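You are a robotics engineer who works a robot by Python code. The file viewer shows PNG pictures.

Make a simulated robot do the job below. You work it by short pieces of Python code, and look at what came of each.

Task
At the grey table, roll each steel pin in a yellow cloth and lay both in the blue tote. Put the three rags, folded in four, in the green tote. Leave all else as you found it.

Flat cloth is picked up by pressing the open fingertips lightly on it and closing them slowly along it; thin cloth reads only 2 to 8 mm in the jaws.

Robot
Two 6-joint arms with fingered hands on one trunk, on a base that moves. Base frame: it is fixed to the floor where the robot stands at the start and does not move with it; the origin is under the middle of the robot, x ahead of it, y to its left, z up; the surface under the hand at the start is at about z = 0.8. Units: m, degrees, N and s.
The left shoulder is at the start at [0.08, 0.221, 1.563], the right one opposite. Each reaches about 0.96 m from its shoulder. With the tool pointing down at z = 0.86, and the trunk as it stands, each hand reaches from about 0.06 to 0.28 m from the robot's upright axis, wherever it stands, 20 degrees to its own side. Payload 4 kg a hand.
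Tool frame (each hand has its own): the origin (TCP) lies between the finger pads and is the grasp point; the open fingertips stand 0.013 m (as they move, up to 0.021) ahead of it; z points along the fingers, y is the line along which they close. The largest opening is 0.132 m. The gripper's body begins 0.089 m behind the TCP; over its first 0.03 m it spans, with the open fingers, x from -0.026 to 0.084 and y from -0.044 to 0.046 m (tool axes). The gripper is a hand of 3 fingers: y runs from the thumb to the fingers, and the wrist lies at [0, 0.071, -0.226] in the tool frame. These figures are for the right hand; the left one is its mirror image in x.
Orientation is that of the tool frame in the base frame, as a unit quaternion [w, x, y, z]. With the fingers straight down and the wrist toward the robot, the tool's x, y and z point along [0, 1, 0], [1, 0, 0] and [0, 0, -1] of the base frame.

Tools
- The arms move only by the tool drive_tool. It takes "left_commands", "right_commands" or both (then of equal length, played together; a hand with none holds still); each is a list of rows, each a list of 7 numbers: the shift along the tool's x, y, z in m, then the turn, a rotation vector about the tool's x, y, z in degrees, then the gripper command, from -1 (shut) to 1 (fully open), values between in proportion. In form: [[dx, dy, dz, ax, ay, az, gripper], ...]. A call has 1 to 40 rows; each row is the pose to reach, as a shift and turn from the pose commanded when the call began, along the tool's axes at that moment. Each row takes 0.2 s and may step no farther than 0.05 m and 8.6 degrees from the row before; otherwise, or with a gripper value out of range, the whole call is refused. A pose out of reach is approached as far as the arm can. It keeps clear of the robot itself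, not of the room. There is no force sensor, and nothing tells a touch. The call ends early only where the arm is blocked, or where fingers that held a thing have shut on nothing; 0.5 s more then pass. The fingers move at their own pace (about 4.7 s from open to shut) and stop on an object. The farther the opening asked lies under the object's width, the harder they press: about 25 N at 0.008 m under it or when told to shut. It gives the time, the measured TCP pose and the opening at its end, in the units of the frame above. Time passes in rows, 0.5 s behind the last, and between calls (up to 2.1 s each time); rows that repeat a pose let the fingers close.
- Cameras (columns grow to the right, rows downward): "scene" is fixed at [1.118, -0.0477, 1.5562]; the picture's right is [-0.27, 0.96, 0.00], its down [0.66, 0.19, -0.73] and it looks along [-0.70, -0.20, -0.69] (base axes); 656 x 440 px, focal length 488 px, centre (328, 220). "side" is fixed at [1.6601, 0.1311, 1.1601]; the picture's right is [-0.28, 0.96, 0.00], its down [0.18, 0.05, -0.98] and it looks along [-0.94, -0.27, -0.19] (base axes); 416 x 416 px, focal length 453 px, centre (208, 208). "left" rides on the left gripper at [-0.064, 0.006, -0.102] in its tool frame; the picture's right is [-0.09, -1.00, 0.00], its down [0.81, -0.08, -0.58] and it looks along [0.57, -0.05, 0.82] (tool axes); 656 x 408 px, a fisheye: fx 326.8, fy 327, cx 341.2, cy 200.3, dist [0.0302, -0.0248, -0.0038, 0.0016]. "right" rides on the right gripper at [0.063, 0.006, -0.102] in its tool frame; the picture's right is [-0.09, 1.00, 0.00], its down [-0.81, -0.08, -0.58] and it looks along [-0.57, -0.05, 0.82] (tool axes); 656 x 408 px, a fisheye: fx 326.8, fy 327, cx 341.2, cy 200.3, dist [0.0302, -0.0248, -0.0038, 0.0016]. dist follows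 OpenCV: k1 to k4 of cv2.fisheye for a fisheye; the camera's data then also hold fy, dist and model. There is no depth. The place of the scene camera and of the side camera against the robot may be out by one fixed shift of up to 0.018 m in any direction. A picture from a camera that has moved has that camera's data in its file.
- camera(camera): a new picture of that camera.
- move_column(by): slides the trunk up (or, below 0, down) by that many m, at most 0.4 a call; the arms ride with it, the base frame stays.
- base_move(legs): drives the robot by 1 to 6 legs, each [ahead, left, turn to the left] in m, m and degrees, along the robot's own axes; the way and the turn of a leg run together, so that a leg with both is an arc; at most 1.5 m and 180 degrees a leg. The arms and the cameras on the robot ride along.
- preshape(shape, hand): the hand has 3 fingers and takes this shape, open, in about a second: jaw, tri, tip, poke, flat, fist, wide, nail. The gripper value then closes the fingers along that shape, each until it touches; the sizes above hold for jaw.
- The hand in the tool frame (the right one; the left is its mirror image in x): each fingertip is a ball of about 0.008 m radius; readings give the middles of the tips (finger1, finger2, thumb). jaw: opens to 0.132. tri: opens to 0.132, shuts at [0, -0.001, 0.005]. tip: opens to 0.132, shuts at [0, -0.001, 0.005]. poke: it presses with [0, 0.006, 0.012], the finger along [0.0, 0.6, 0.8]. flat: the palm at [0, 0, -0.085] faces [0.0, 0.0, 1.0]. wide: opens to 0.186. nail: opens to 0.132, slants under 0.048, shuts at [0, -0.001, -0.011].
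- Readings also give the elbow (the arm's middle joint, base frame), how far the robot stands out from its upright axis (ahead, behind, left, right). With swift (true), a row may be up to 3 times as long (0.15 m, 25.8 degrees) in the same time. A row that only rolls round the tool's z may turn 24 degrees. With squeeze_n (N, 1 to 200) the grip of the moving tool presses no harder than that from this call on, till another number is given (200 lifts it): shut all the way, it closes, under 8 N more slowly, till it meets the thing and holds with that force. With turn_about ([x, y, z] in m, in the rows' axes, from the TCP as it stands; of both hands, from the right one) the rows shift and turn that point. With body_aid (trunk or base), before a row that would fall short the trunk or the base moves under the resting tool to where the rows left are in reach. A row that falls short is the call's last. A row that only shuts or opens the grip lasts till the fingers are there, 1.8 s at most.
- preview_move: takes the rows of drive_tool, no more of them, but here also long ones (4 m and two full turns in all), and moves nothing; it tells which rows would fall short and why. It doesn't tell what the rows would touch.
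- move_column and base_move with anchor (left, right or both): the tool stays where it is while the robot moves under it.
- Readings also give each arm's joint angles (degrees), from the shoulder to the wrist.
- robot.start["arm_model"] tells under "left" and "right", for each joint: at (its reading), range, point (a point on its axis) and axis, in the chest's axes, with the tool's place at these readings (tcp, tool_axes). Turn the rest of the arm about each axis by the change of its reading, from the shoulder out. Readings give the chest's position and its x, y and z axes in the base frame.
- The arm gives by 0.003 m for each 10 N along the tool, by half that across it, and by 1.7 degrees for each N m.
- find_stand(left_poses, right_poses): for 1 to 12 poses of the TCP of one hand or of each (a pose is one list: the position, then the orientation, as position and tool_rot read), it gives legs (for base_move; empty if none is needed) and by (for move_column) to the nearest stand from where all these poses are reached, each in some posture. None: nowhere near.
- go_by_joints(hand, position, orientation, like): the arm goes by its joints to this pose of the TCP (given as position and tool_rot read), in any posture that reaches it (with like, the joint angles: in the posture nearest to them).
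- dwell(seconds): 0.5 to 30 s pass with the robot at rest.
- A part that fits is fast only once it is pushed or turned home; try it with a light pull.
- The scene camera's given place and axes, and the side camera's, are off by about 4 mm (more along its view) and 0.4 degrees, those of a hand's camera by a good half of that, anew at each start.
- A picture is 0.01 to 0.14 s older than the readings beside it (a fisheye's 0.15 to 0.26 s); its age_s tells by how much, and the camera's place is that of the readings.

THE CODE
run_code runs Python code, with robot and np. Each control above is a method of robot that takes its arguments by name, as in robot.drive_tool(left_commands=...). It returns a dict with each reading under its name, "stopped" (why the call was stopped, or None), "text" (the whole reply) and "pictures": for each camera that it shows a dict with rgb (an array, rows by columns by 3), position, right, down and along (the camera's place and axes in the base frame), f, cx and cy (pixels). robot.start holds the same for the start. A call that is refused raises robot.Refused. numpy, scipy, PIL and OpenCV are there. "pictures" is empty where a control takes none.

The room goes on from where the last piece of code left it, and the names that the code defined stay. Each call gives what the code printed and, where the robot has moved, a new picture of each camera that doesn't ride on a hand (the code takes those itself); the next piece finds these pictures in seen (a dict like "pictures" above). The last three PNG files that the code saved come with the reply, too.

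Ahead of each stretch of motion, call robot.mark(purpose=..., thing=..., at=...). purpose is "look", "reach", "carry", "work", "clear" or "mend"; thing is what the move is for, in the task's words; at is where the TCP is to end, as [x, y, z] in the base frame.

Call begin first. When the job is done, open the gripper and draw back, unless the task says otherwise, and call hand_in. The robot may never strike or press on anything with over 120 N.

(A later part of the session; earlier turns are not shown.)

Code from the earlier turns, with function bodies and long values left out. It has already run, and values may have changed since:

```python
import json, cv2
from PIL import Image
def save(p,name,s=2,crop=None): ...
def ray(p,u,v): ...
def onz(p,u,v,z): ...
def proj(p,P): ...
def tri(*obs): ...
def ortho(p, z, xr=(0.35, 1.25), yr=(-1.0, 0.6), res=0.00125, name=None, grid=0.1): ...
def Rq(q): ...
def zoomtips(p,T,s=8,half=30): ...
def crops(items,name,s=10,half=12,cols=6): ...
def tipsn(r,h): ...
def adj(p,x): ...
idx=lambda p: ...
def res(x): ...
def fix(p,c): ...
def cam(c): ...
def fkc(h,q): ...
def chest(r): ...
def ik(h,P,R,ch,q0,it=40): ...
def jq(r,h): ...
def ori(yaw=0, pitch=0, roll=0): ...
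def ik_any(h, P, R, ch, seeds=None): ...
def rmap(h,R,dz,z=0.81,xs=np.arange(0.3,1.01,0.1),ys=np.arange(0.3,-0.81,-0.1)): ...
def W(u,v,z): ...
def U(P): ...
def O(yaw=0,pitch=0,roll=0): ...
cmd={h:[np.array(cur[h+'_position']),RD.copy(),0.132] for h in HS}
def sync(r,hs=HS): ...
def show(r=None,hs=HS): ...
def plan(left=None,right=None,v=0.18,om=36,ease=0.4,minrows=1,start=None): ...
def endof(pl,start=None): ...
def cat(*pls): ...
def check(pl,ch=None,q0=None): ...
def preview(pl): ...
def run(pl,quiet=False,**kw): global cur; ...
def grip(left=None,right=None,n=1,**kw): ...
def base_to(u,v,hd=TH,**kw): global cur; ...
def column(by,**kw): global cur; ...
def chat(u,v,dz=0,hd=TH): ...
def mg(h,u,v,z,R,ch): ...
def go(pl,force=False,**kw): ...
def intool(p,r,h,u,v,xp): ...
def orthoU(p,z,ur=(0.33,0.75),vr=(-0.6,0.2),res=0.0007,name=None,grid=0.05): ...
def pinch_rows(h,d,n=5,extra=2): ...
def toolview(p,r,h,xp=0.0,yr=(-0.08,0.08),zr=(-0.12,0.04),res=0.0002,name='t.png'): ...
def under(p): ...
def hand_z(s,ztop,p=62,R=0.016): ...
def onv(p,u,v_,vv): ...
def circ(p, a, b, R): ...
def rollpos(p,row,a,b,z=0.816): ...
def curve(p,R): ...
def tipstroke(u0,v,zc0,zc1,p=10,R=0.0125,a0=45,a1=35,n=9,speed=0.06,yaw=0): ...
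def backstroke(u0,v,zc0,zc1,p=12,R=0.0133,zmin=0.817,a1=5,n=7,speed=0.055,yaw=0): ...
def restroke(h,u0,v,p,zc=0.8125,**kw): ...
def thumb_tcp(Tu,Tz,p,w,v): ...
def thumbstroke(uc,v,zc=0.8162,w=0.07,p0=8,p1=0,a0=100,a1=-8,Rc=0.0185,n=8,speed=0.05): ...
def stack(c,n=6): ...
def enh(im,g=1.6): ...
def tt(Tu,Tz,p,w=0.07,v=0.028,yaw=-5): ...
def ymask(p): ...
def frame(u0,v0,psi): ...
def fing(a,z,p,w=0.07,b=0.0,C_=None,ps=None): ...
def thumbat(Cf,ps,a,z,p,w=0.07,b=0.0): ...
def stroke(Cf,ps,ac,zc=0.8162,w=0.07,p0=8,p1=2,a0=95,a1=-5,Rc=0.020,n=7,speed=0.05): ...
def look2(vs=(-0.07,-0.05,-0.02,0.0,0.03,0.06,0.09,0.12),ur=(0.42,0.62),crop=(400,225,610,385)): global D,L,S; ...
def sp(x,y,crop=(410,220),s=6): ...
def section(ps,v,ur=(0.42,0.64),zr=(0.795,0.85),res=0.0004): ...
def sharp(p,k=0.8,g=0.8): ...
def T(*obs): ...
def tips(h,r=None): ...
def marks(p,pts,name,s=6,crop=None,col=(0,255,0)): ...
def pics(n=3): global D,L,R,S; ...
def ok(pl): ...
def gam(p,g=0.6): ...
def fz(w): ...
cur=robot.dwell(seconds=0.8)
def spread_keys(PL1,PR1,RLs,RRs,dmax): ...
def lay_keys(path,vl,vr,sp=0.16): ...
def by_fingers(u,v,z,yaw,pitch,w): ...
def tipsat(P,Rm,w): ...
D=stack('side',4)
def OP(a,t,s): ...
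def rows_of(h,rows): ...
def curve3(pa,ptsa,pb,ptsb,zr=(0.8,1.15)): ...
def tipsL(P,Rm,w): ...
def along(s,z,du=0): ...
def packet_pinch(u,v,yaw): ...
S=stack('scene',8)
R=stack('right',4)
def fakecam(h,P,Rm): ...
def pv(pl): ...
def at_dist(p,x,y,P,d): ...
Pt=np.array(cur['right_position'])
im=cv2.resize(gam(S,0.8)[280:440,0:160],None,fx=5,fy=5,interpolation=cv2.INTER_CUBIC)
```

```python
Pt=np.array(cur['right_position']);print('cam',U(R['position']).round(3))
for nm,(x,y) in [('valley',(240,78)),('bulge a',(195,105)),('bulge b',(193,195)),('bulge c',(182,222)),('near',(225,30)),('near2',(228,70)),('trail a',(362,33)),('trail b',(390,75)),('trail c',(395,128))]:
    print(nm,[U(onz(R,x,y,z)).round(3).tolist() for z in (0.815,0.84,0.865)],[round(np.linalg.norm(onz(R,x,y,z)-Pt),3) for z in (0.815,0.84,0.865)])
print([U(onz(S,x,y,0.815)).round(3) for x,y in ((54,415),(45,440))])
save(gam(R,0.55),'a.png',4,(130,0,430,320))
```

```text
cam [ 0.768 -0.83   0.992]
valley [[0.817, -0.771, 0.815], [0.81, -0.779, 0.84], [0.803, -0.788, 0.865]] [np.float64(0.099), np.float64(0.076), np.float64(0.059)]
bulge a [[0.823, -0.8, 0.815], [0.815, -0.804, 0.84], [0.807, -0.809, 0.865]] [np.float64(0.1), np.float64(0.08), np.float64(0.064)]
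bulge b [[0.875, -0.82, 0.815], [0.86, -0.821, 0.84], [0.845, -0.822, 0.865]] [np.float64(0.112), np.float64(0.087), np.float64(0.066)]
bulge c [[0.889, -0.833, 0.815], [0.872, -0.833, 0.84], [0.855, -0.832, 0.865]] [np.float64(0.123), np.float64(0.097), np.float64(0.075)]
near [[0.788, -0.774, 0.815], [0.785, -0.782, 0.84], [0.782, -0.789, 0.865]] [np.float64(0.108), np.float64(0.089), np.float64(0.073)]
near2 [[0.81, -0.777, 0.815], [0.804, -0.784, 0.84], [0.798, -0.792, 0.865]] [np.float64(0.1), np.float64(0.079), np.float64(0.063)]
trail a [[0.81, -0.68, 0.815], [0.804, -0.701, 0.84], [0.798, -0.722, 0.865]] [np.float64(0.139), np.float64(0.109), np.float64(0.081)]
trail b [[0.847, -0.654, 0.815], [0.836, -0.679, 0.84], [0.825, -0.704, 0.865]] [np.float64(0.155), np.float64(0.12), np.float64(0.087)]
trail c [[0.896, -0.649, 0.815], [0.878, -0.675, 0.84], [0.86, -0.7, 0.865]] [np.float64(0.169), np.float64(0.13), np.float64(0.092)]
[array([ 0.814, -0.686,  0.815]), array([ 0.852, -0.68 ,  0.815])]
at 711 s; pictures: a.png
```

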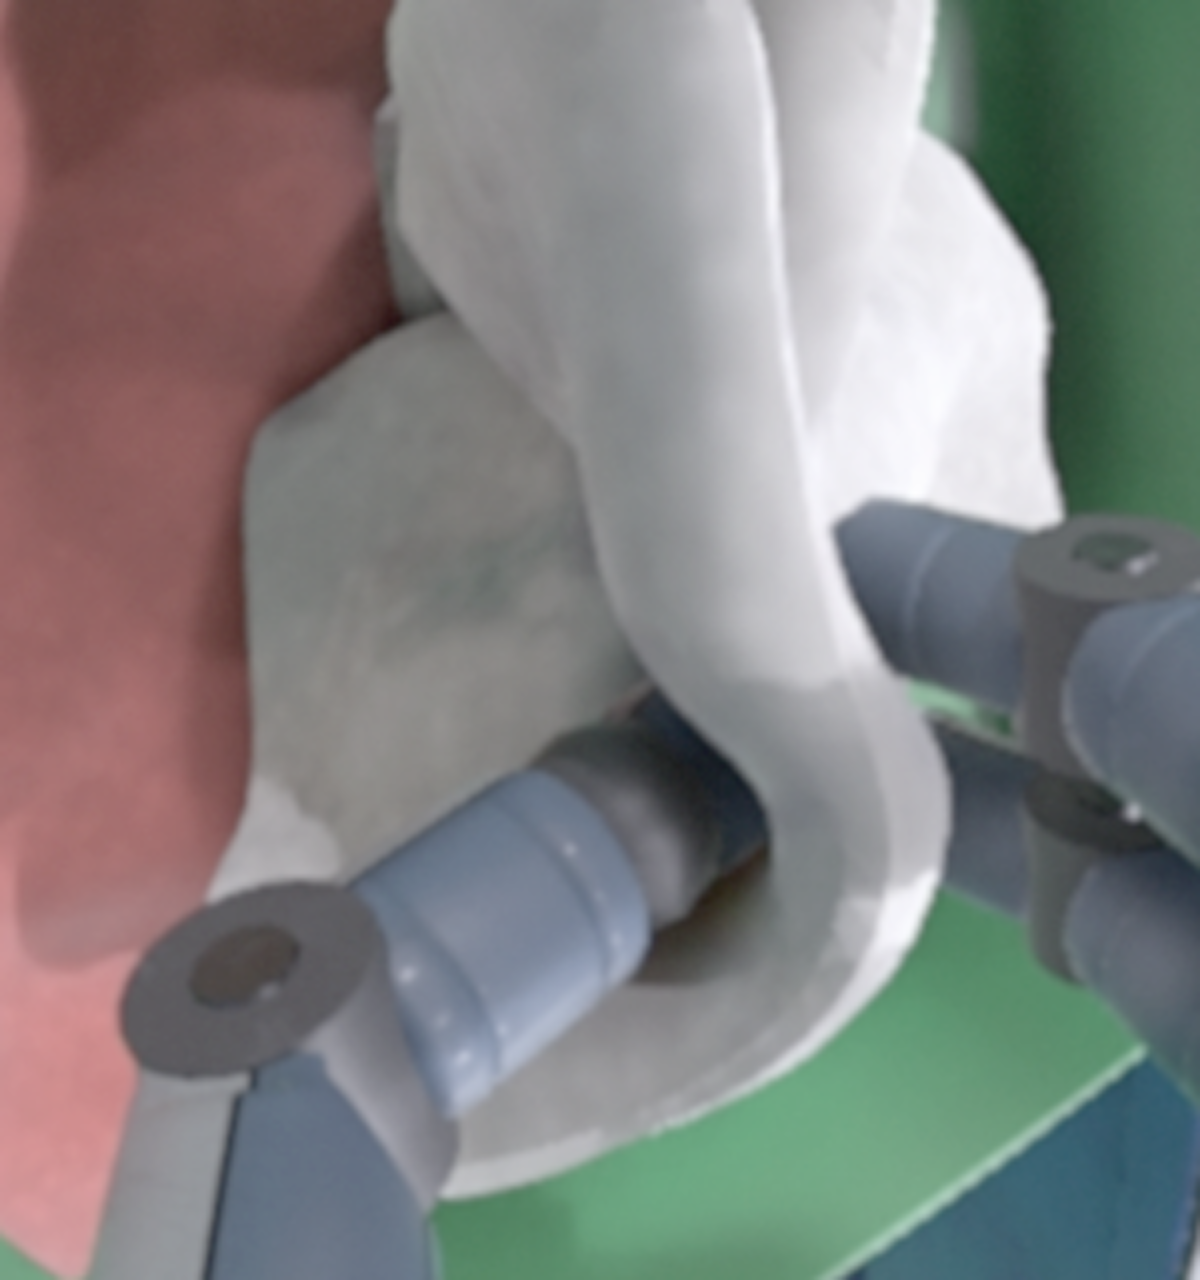

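```python
go(plan(right=[(W(0.838,-0.815,0.908),O(90,20,-4),0.0),(W(0.838,-0.845,0.895),O(90,8,-5))],v=0.06,om=22,ease=0.4))
pics(3);save(gam(R,0.7),'a.png',2);save(gam(S,0.8),'b.png',5,(0,280,160,440))
```

```text
right 9 rows margins [39, 41, 42, 43, 44, 46, 49, 49, 49] q end [  31.   30.   52.  -28.  -63. -110.] maxdq 4
NOTE ["right joints allow a turn about the tool's z of: [40.0, -40.0]"]
t 713.8 stopped None base [0.3008, -0.2602, 9.1] chest z 1.5223
  right uvz [ 0.8377 -0.8456  0.8951] err mm [-0.3 -0.6  0.1] deg [ 0.  -0.2 -0.1] w 0.0 tips [[0.0113, 0.0051, 0.0051], [-0.012, 0.0058, 0.0061], [-0.0001, -0.0074, 0.0028]] q [31.4, 29.5, 0.0, 52.4, -28.0, -63.3, -110.0]
at 714 s; pictures: scene, side, a.png, b.png
```

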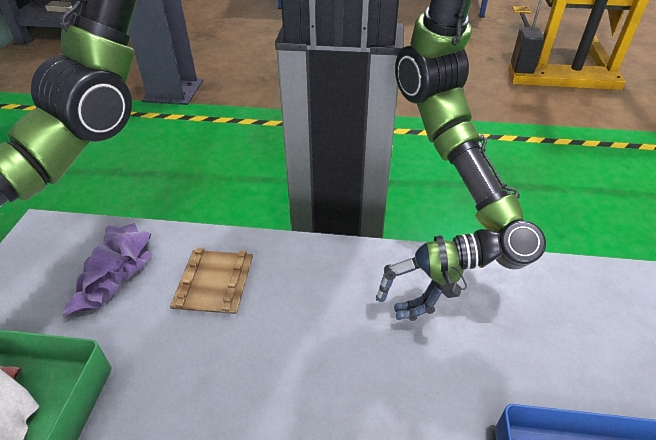

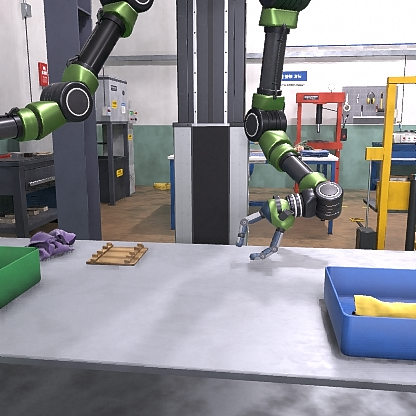

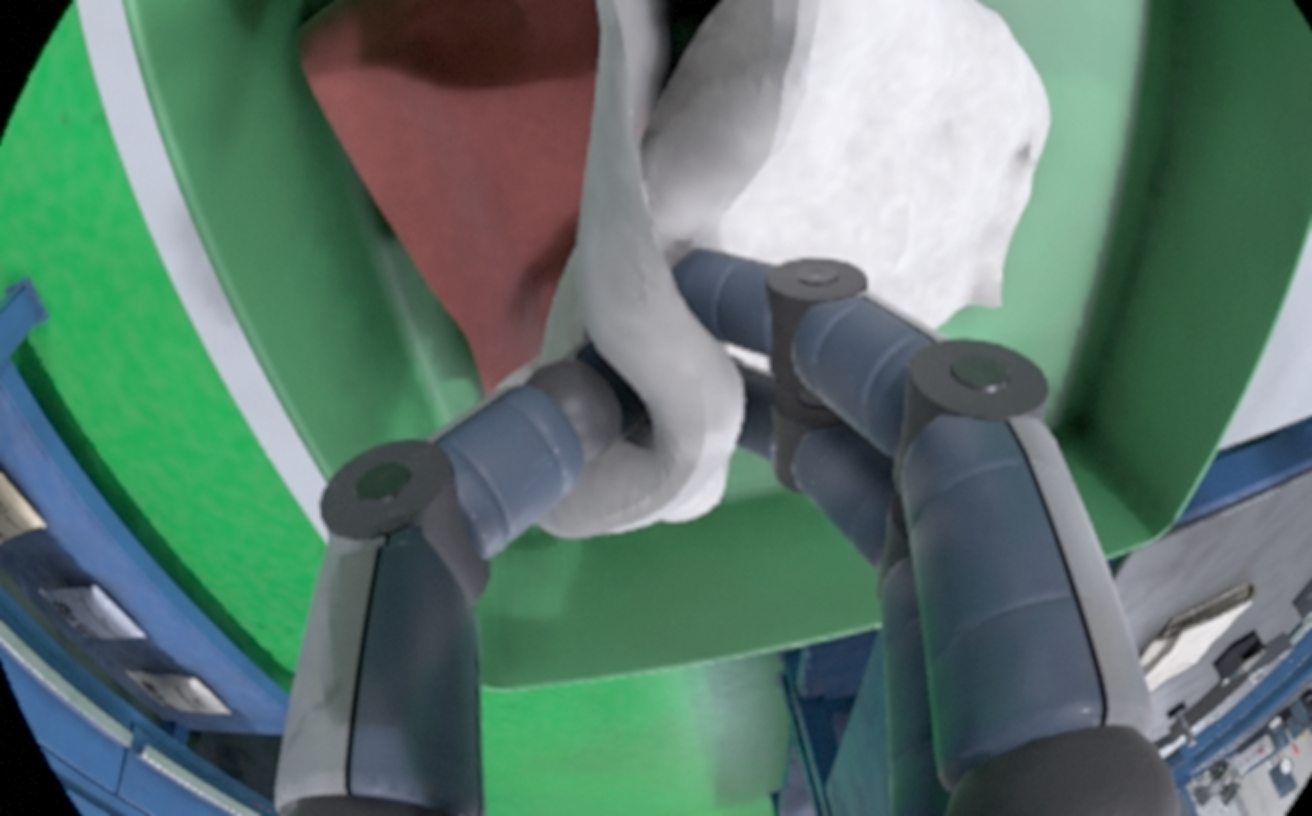

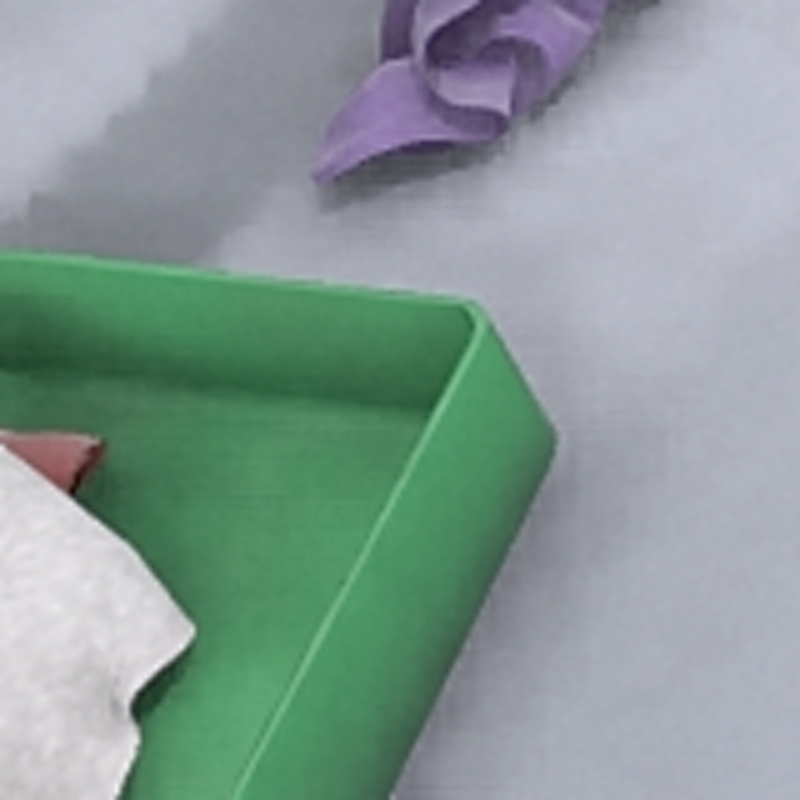

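```python
orthoU(dict(R,rgb=gam(R,0.8)),0.818,(0.72,1.0),(-0.96,-0.62),0.0004,'a.png',0.025)
save(gam(R,0.5),'b.png',5,(180,60,420,290))
Pt=np.array(cur['right_position'])
for nm,(x,y) in [('a',(288,122)),('b',(272,170)),('c',(248,197)),('d',(272,265)),('e',(358,255))]:
    print(nm,[U(onz(R,x,y,z)).round(3).tolist() for z in (0.82,0.84,0.86,0.88)],[round(float(np.linalg.norm(onz(R,x,y,z)-Pt)),3) for z in (0.82,0.84,0.86,0.88)])
```

```text
a [[0.846, -0.865, 0.82], [0.836, -0.863, 0.84], [0.827, -0.862, 0.86], [0.818, -0.86, 0.88]] [0.078, 0.058, 0.04, 0.029]
b [[0.876, -0.88, 0.82], [0.863, -0.877, 0.84], [0.85, -0.874, 0.86], [0.837, -0.87, 0.88]] [0.091, 0.068, 0.047, 0.029]
c [[0.894, -0.901, 0.82], [0.879, -0.895, 0.84], [0.864, -0.889, 0.86], [0.849, -0.884, 0.88]] [0.109, 0.085, 0.062, 0.042]
d [[0.965, -0.901, 0.82], [0.942, -0.896, 0.84], [0.918, -0.89, 0.86], [0.895, -0.884, 0.88]] [0.158, 0.128, 0.098, 0.07]
e [[0.97, -0.831, 0.82], [0.946, -0.834, 0.84], [0.922, -0.836, 0.86], [0.898, -0.839, 0.88]] [0.153, 0.122, 0.092, 0.063]
at 714 s; pictures: a.png, b.png
```

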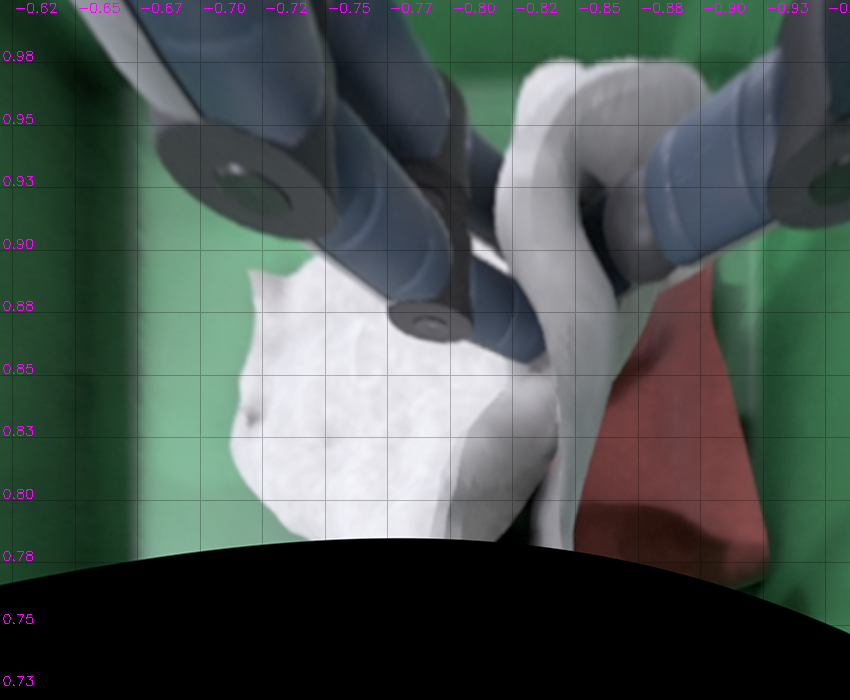

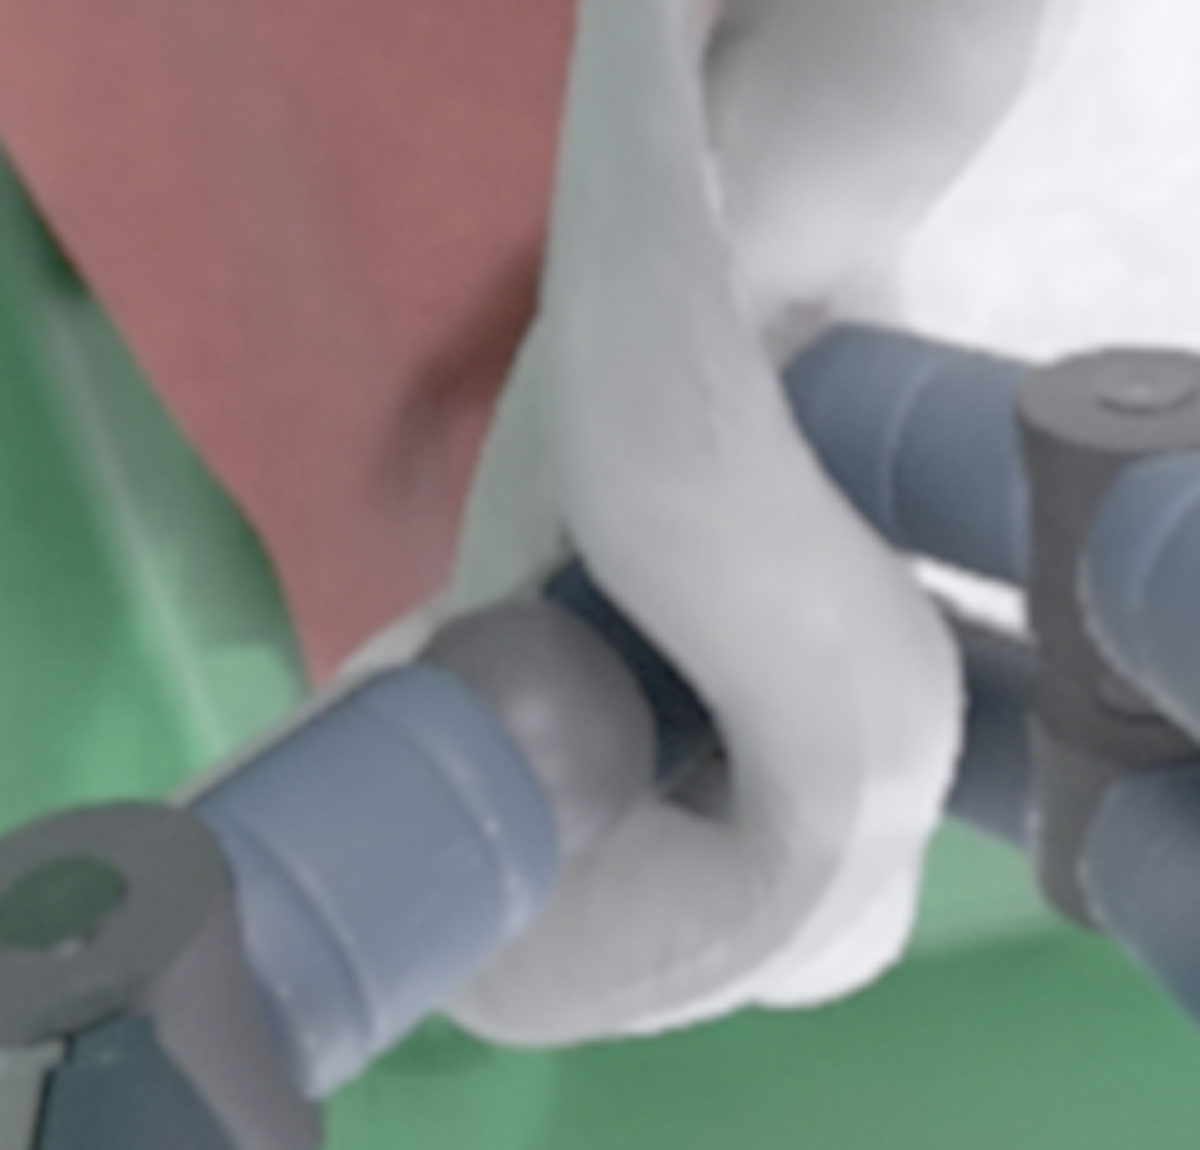

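```python
go(plan(right=[(W(0.838,-0.85,0.897),O(90,-18,-3),0.0)],v=0.06,om=25,ease=0.4))
pics(3);save(gam(R,0.7),'a.png',2);save(gam(S,0.8),'b.png',5,(0,280,160,440))
```

```text
right 8 rows margins [49, 51, 52, 52, 52, 52, 51, 51] q end [ 22.  25.  53. -60. -63. -89.] maxdq 6
NOTE ["right joints allow a turn about the tool's z of: [60.0, -60.0]"]
t 716.1 stopped None base [0.3008, -0.2602, 9.1] chest z 1.5223
  right uvz [ 0.8373 -0.8507  0.8968] err mm [-0.7 -0.7 -0.2] deg [-0.2 -0.2 -0.2] w 0.0 tips [[0.0113, 0.0051, 0.0051], [-0.012, 0.0058, 0.0061], [-0.0001, -0.0074, 0.0028]] q [22.0, 24.5, 0.0, 53.8, -60.2, -63.5, -88.7]
at 716 s; pictures: scene, side, a.png, b.png
```

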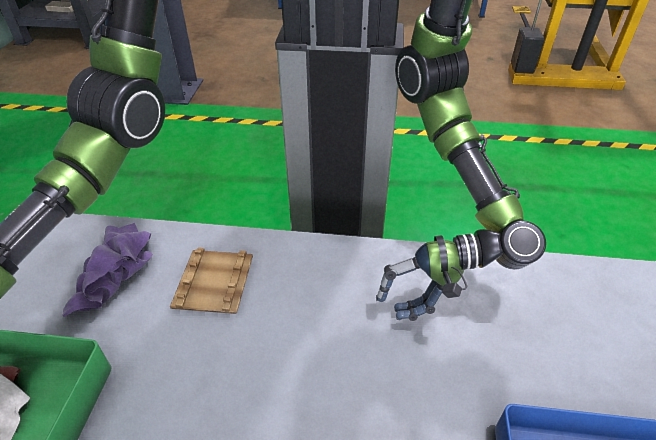

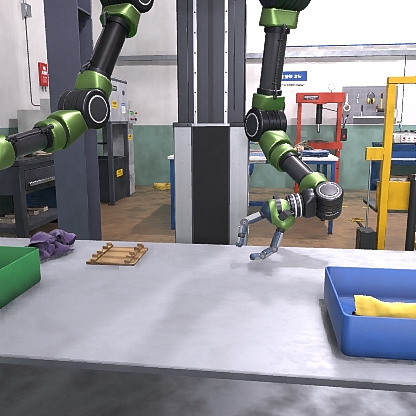

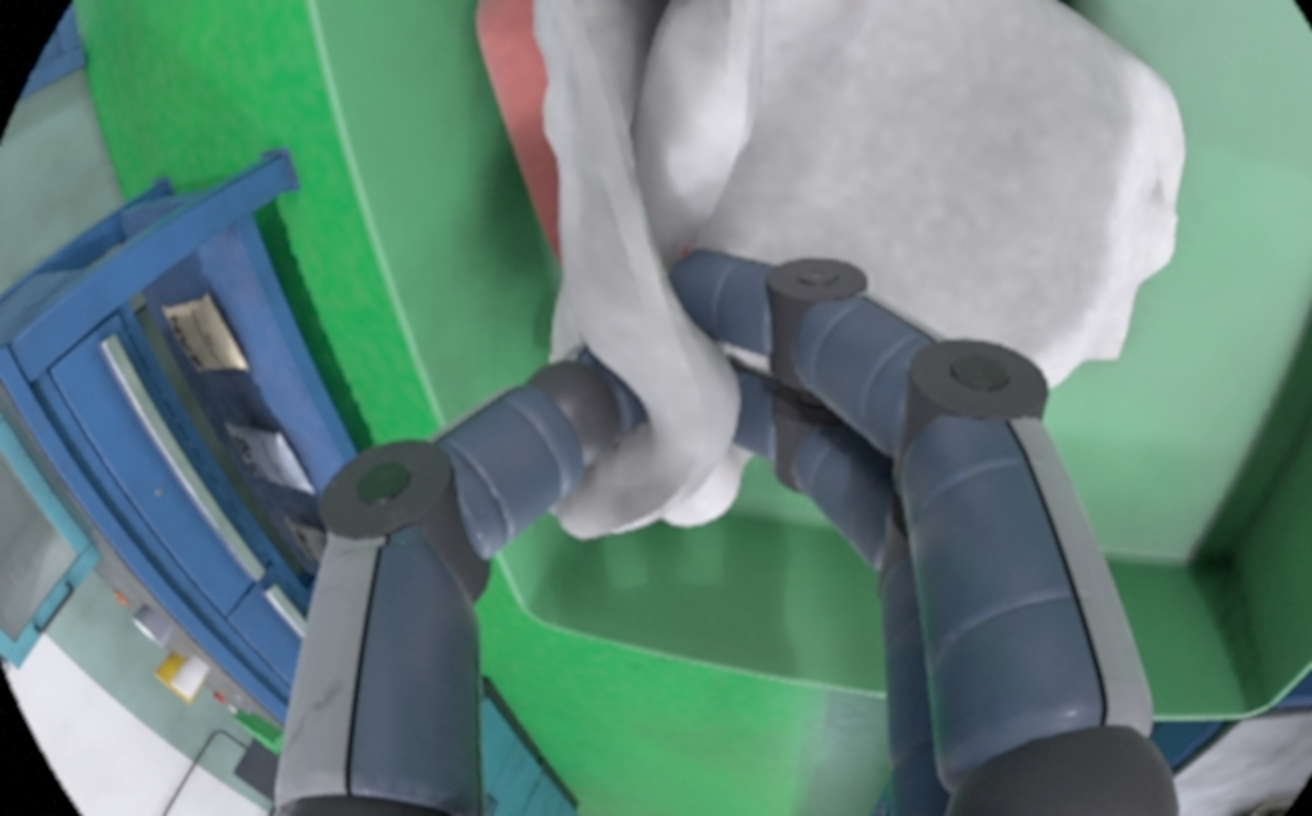

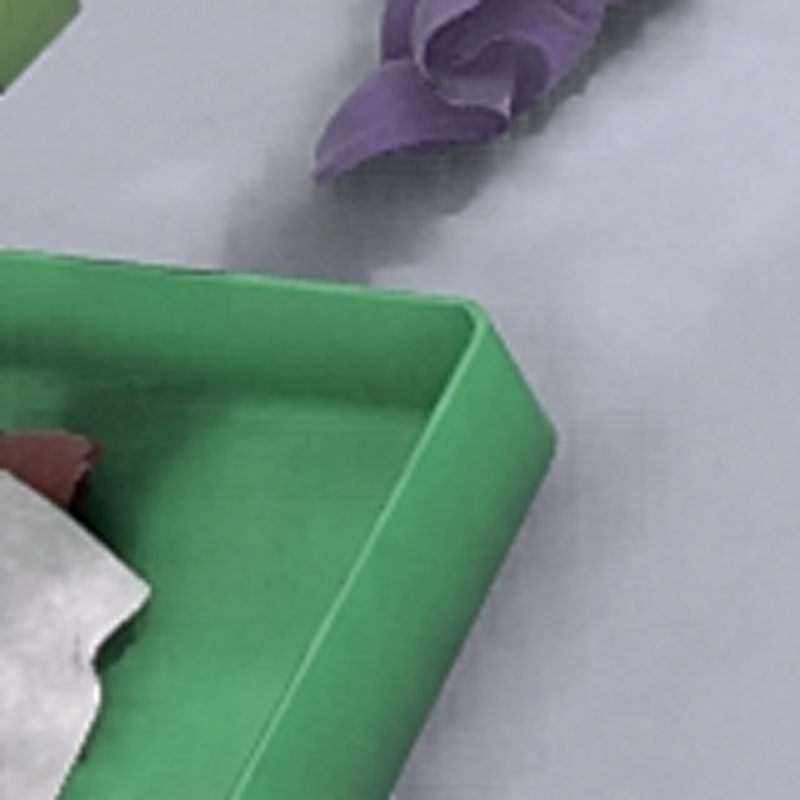

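```python
robot.mark(purpose='carry',thing='white rag, folded in four',at=list(map(float,W(0.838,-0.868,0.838))))
pl=plan(right=[(W(0.838,-0.863,0.868),O(90,-10,-4),0.0),(W(0.838,-0.868,0.838),O(90,-4,-5))],v=0.06,om=25,ease=0.4)
go(pl)
pics(2);save(gam(R,0.7),'b.png',2)
robot.mark(purpose='clear',thing='white rag, folded in four',at=list(map(float,W(0.85,-0.86,0.95))))
P,Rm,_=cmd['right']
pl=plan(right=[(W(0.838,-0.876,0.842),O(90,-4,-5),0.028,0.012),(W(0.84,-0.875,0.89),O(90,-4,-5),0.028,0.08),(W(0.86,-0.83,0.96),O(90,-4,-5),0.03,0.12)],ease=0.3)
go(pl)
pics(3);save(gam(R,0.7),'a.png',2);orthoU(dict(R,rgb=gam(R,0.8)),0.818,(0.70,1.0),(-0.96,-0.62),0.0004,'c.png',0.025)
```

```text
right 8 rows margins [50, 48, 45, 42, 38, 33, 29, 27] q end [ 29.  35.  30. -50. -49. -88.] maxdq 5
NOTE ["right joints allow a turn about the tool's z of: [10.0, -50.0]"]
t 718.2 stopped None base [0.3008, -0.2602, 9.1] chest z 1.5223
  right uvz [ 0.8379 -0.8692  0.839 ] err mm [-0.1 -1.2  1. ] deg [-0.2  0.1 -0.3] w 0.0 tips [[0.0113, 0.0051, 0.0051], [-0.012, 0.0058, 0.0061], [-0.0001, -0.0074, 0.0028]] q [29.0, 35.0, 0.0, 30.3, -50.3, -49.3, -87.9]
right 12 rows margins [26, 25, 25, 25, 28, 35, 43, 48, 52, 48, 44, 43] q end [  25.   26.   66.  -40.  -72. -107.] maxdq 8
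NOTE ["right joints allow a turn about the tool's z of: [100.0, -50.0]"]
t 721.1 stopped None base [0.3008, -0.2602, 9.1] chest z 1.5223
  right uvz [ 0.8595 -0.8301  0.9595] err mm [-0.5 -0.1 -0.5] deg [-0.3  0.1 -0.1] w 0.0292 tips [[0.0121, 0.0224, 0.0037], [-0.012, 0.0228, 0.0057], [0.0002, -0.0245, 0.0038]] q [24.3, 26.1, 0.0, 66.5, -40.2, -72.1, -106.3]
at 721 s; pictures: scene, side, b.png, a.png, c.png
```

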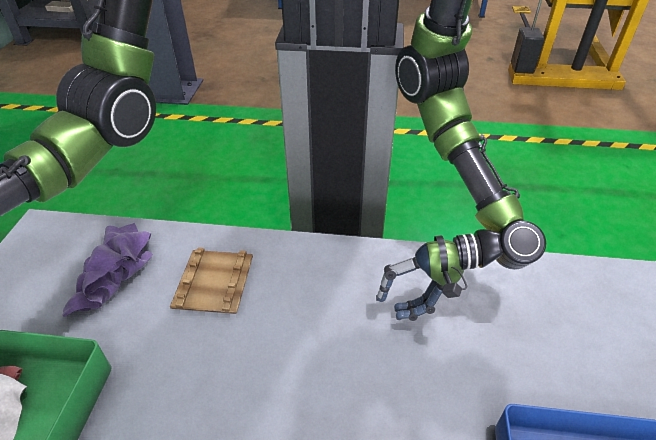

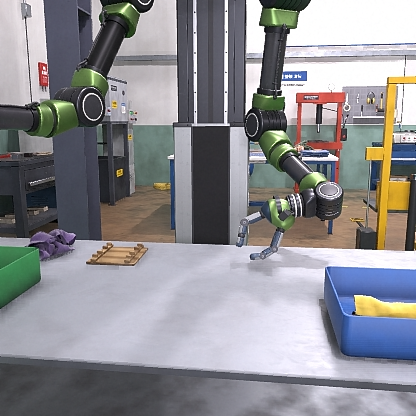

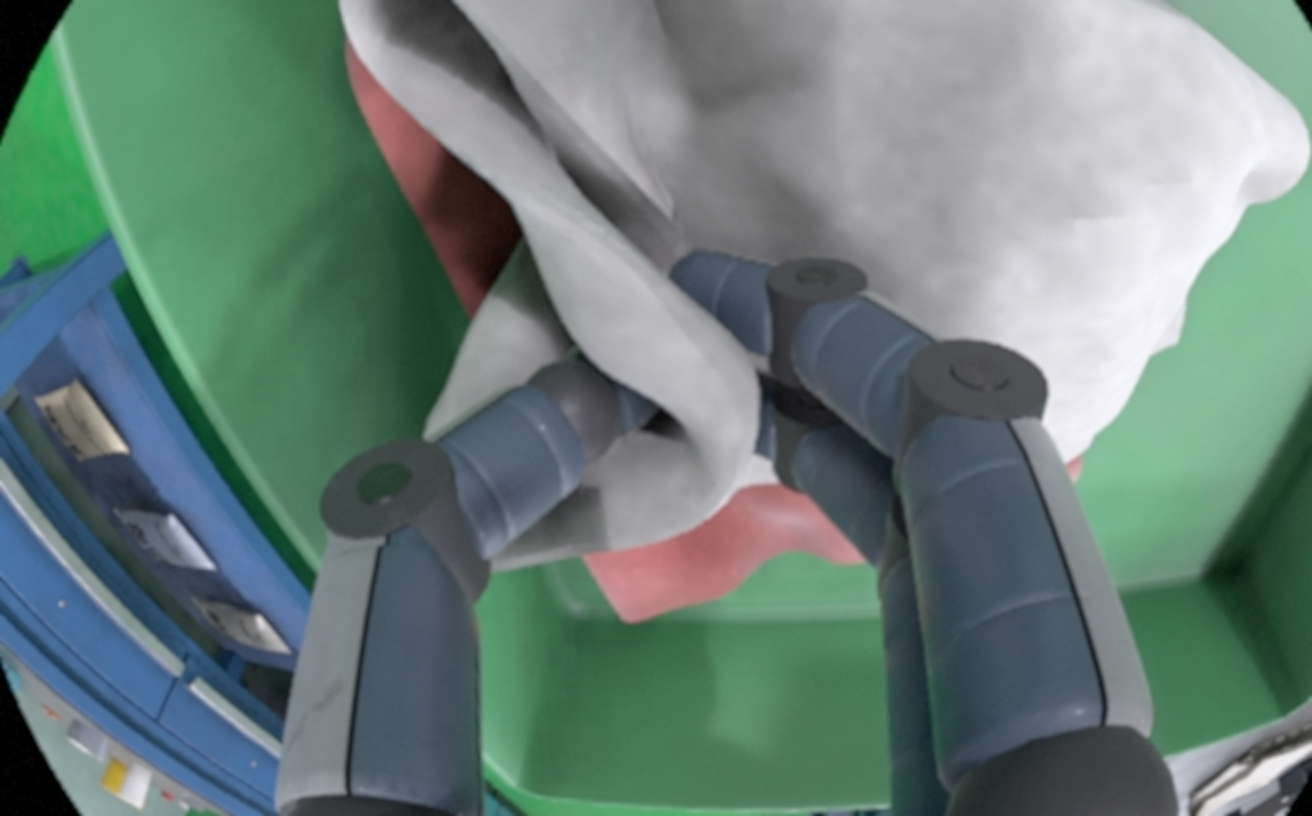

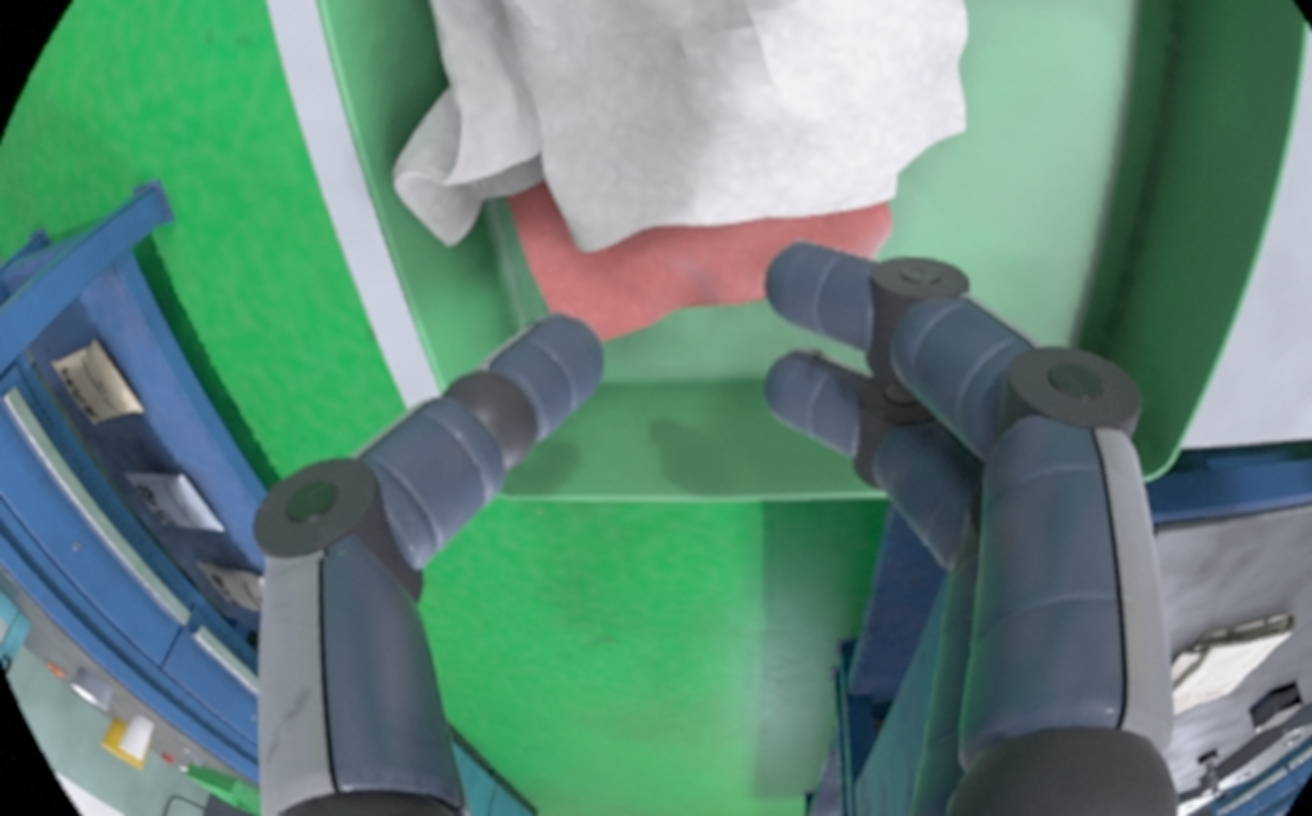

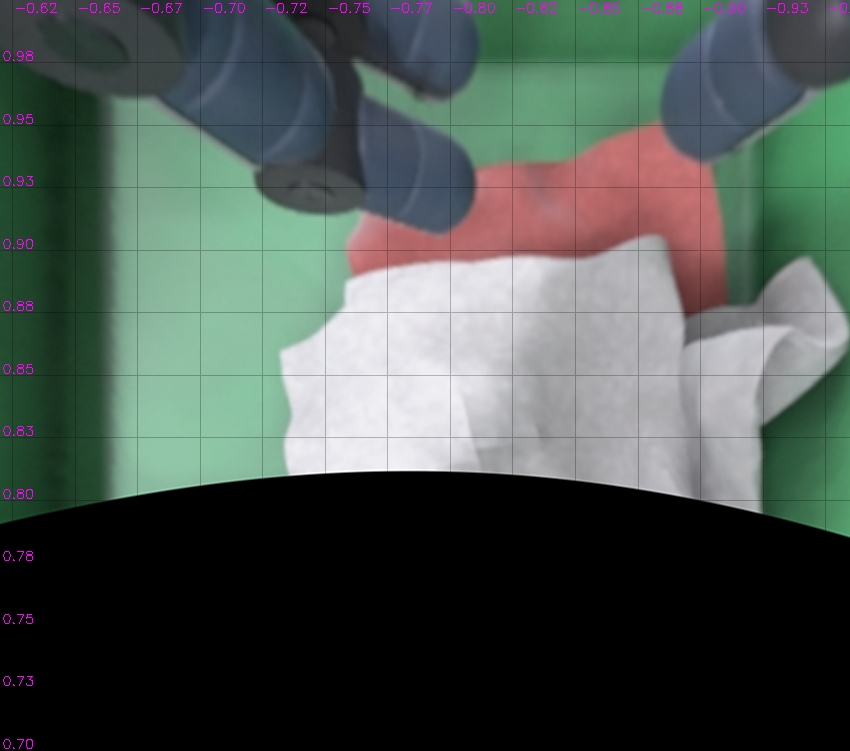

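```python
R_a=R
P=W(0.765,-0.82,0.985)
robot.mark(purpose='clear',thing='white rag in the green tote',at=list(map(float,P)))
go(plan(right=[(P,O(90,0,0),0.03)],v=0.14))
pics(4);save(gam(R,1.0),'a.png',2);orthoU(dict(R,rgb=gam(R,1.2)),0.820,(0.70,1.0),(-0.96,-0.62),0.0004,'c.png',0.025);save(gam(S,0.9),'b.png',7,(0,320,120,440))
```

```text
right 6 rows margins [42, 40, 37, 34, 32, 32] q end [  29.   15.   88.  -35.  -83. -120.] maxdq 6
NOTE ["right joints allow a turn about the tool's z of: [50.0, -40.0]"]
t 722.8 stopped None base [0.3008, -0.2602, 9.1] chest z 1.5223
  right uvz [ 0.7647 -0.8203  0.9848] err mm [-0.3 -0.3 -0.2] deg [-0. -0.  0.] w 0.0292 tips [[0.0121, 0.0224, 0.0037], [-0.012, 0.0228, 0.0057], [0.0002, -0.0245, 0.0038]] q [28.7, 15.3, 0.0, 87.9, -34.8, -83.0, -120.1]
at 723 s; pictures: scene, side, a.png, c.png, b.png
```

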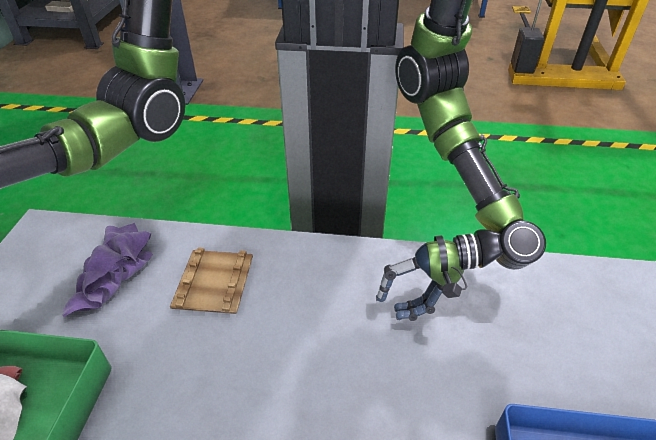

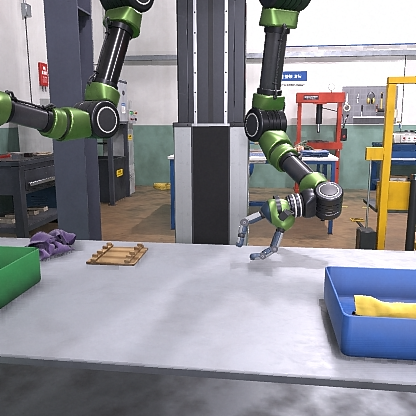

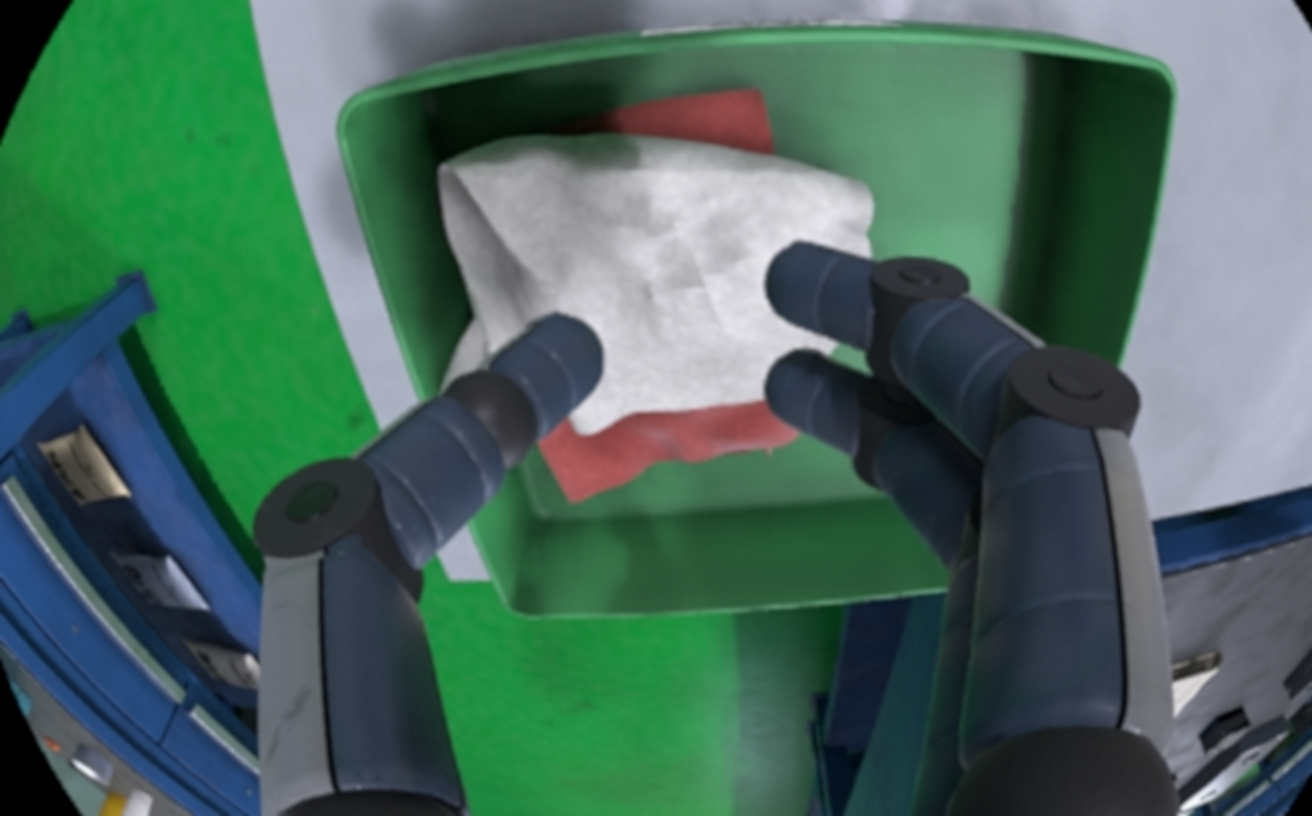

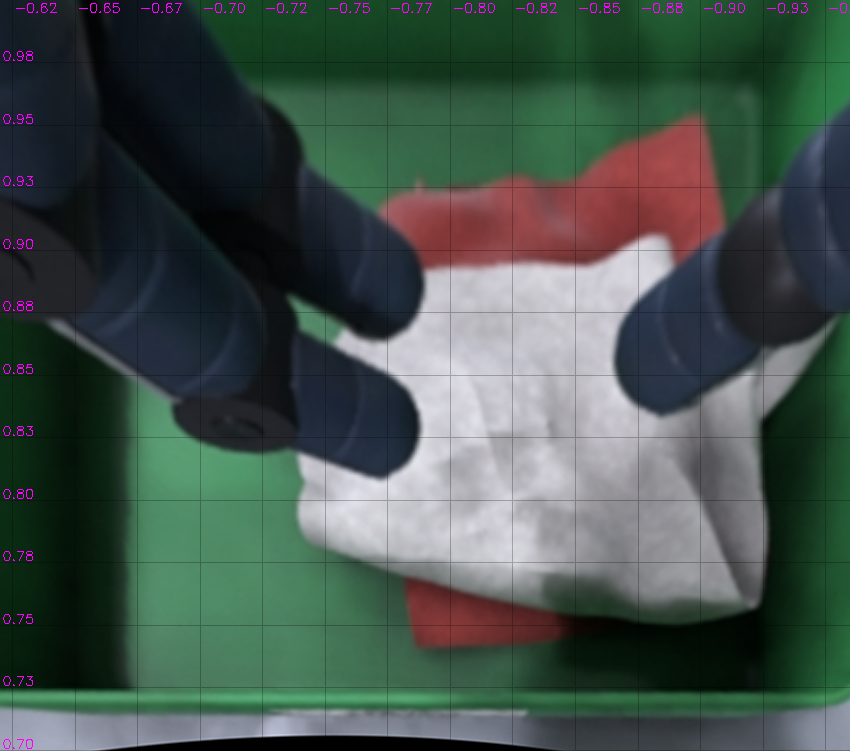

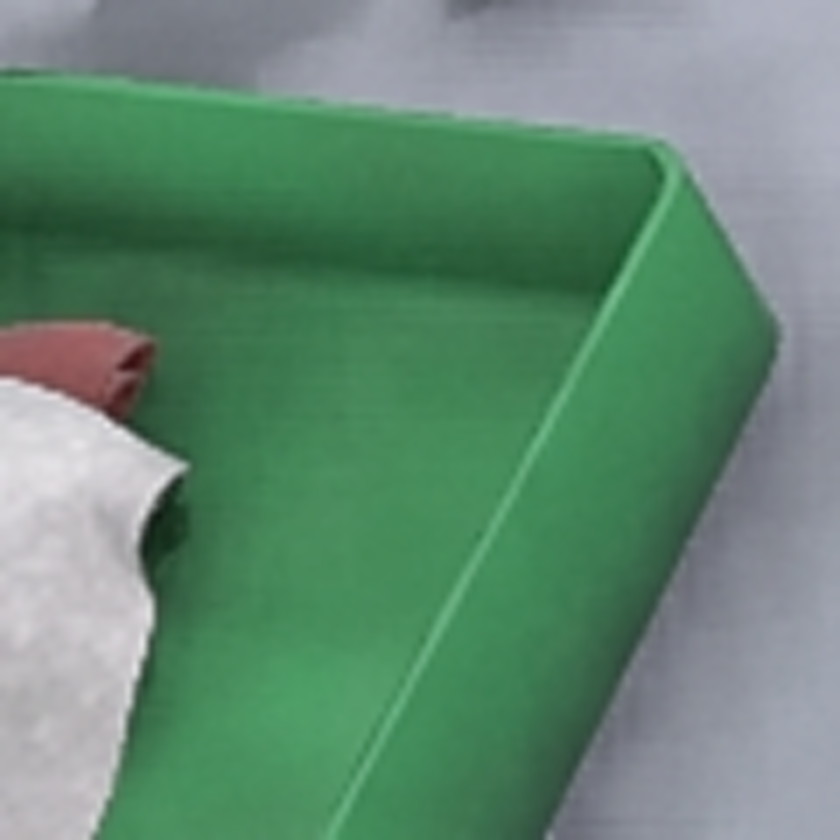

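```python
T((R_a,295,124.5),(R,294,217))
save(gam(R_a,1.0),'a.png',4,(180,0,500,180));save(gam(R,1.0),'b.png',5,(205,35,455,260))
T((S,26.7,386.5),(R,434,95))
T((S,22,369),(R,380,46))
```

```text
[ 0.9017 -0.8796  0.8248] [0.0006 0.0006]
[ 0.7821 -0.7442  0.8319] [0.001 0.001]
[ 0.7435 -0.7849  0.8108] [0.0006 0.0006]
at 723 s; pictures: a.png, b.png
```

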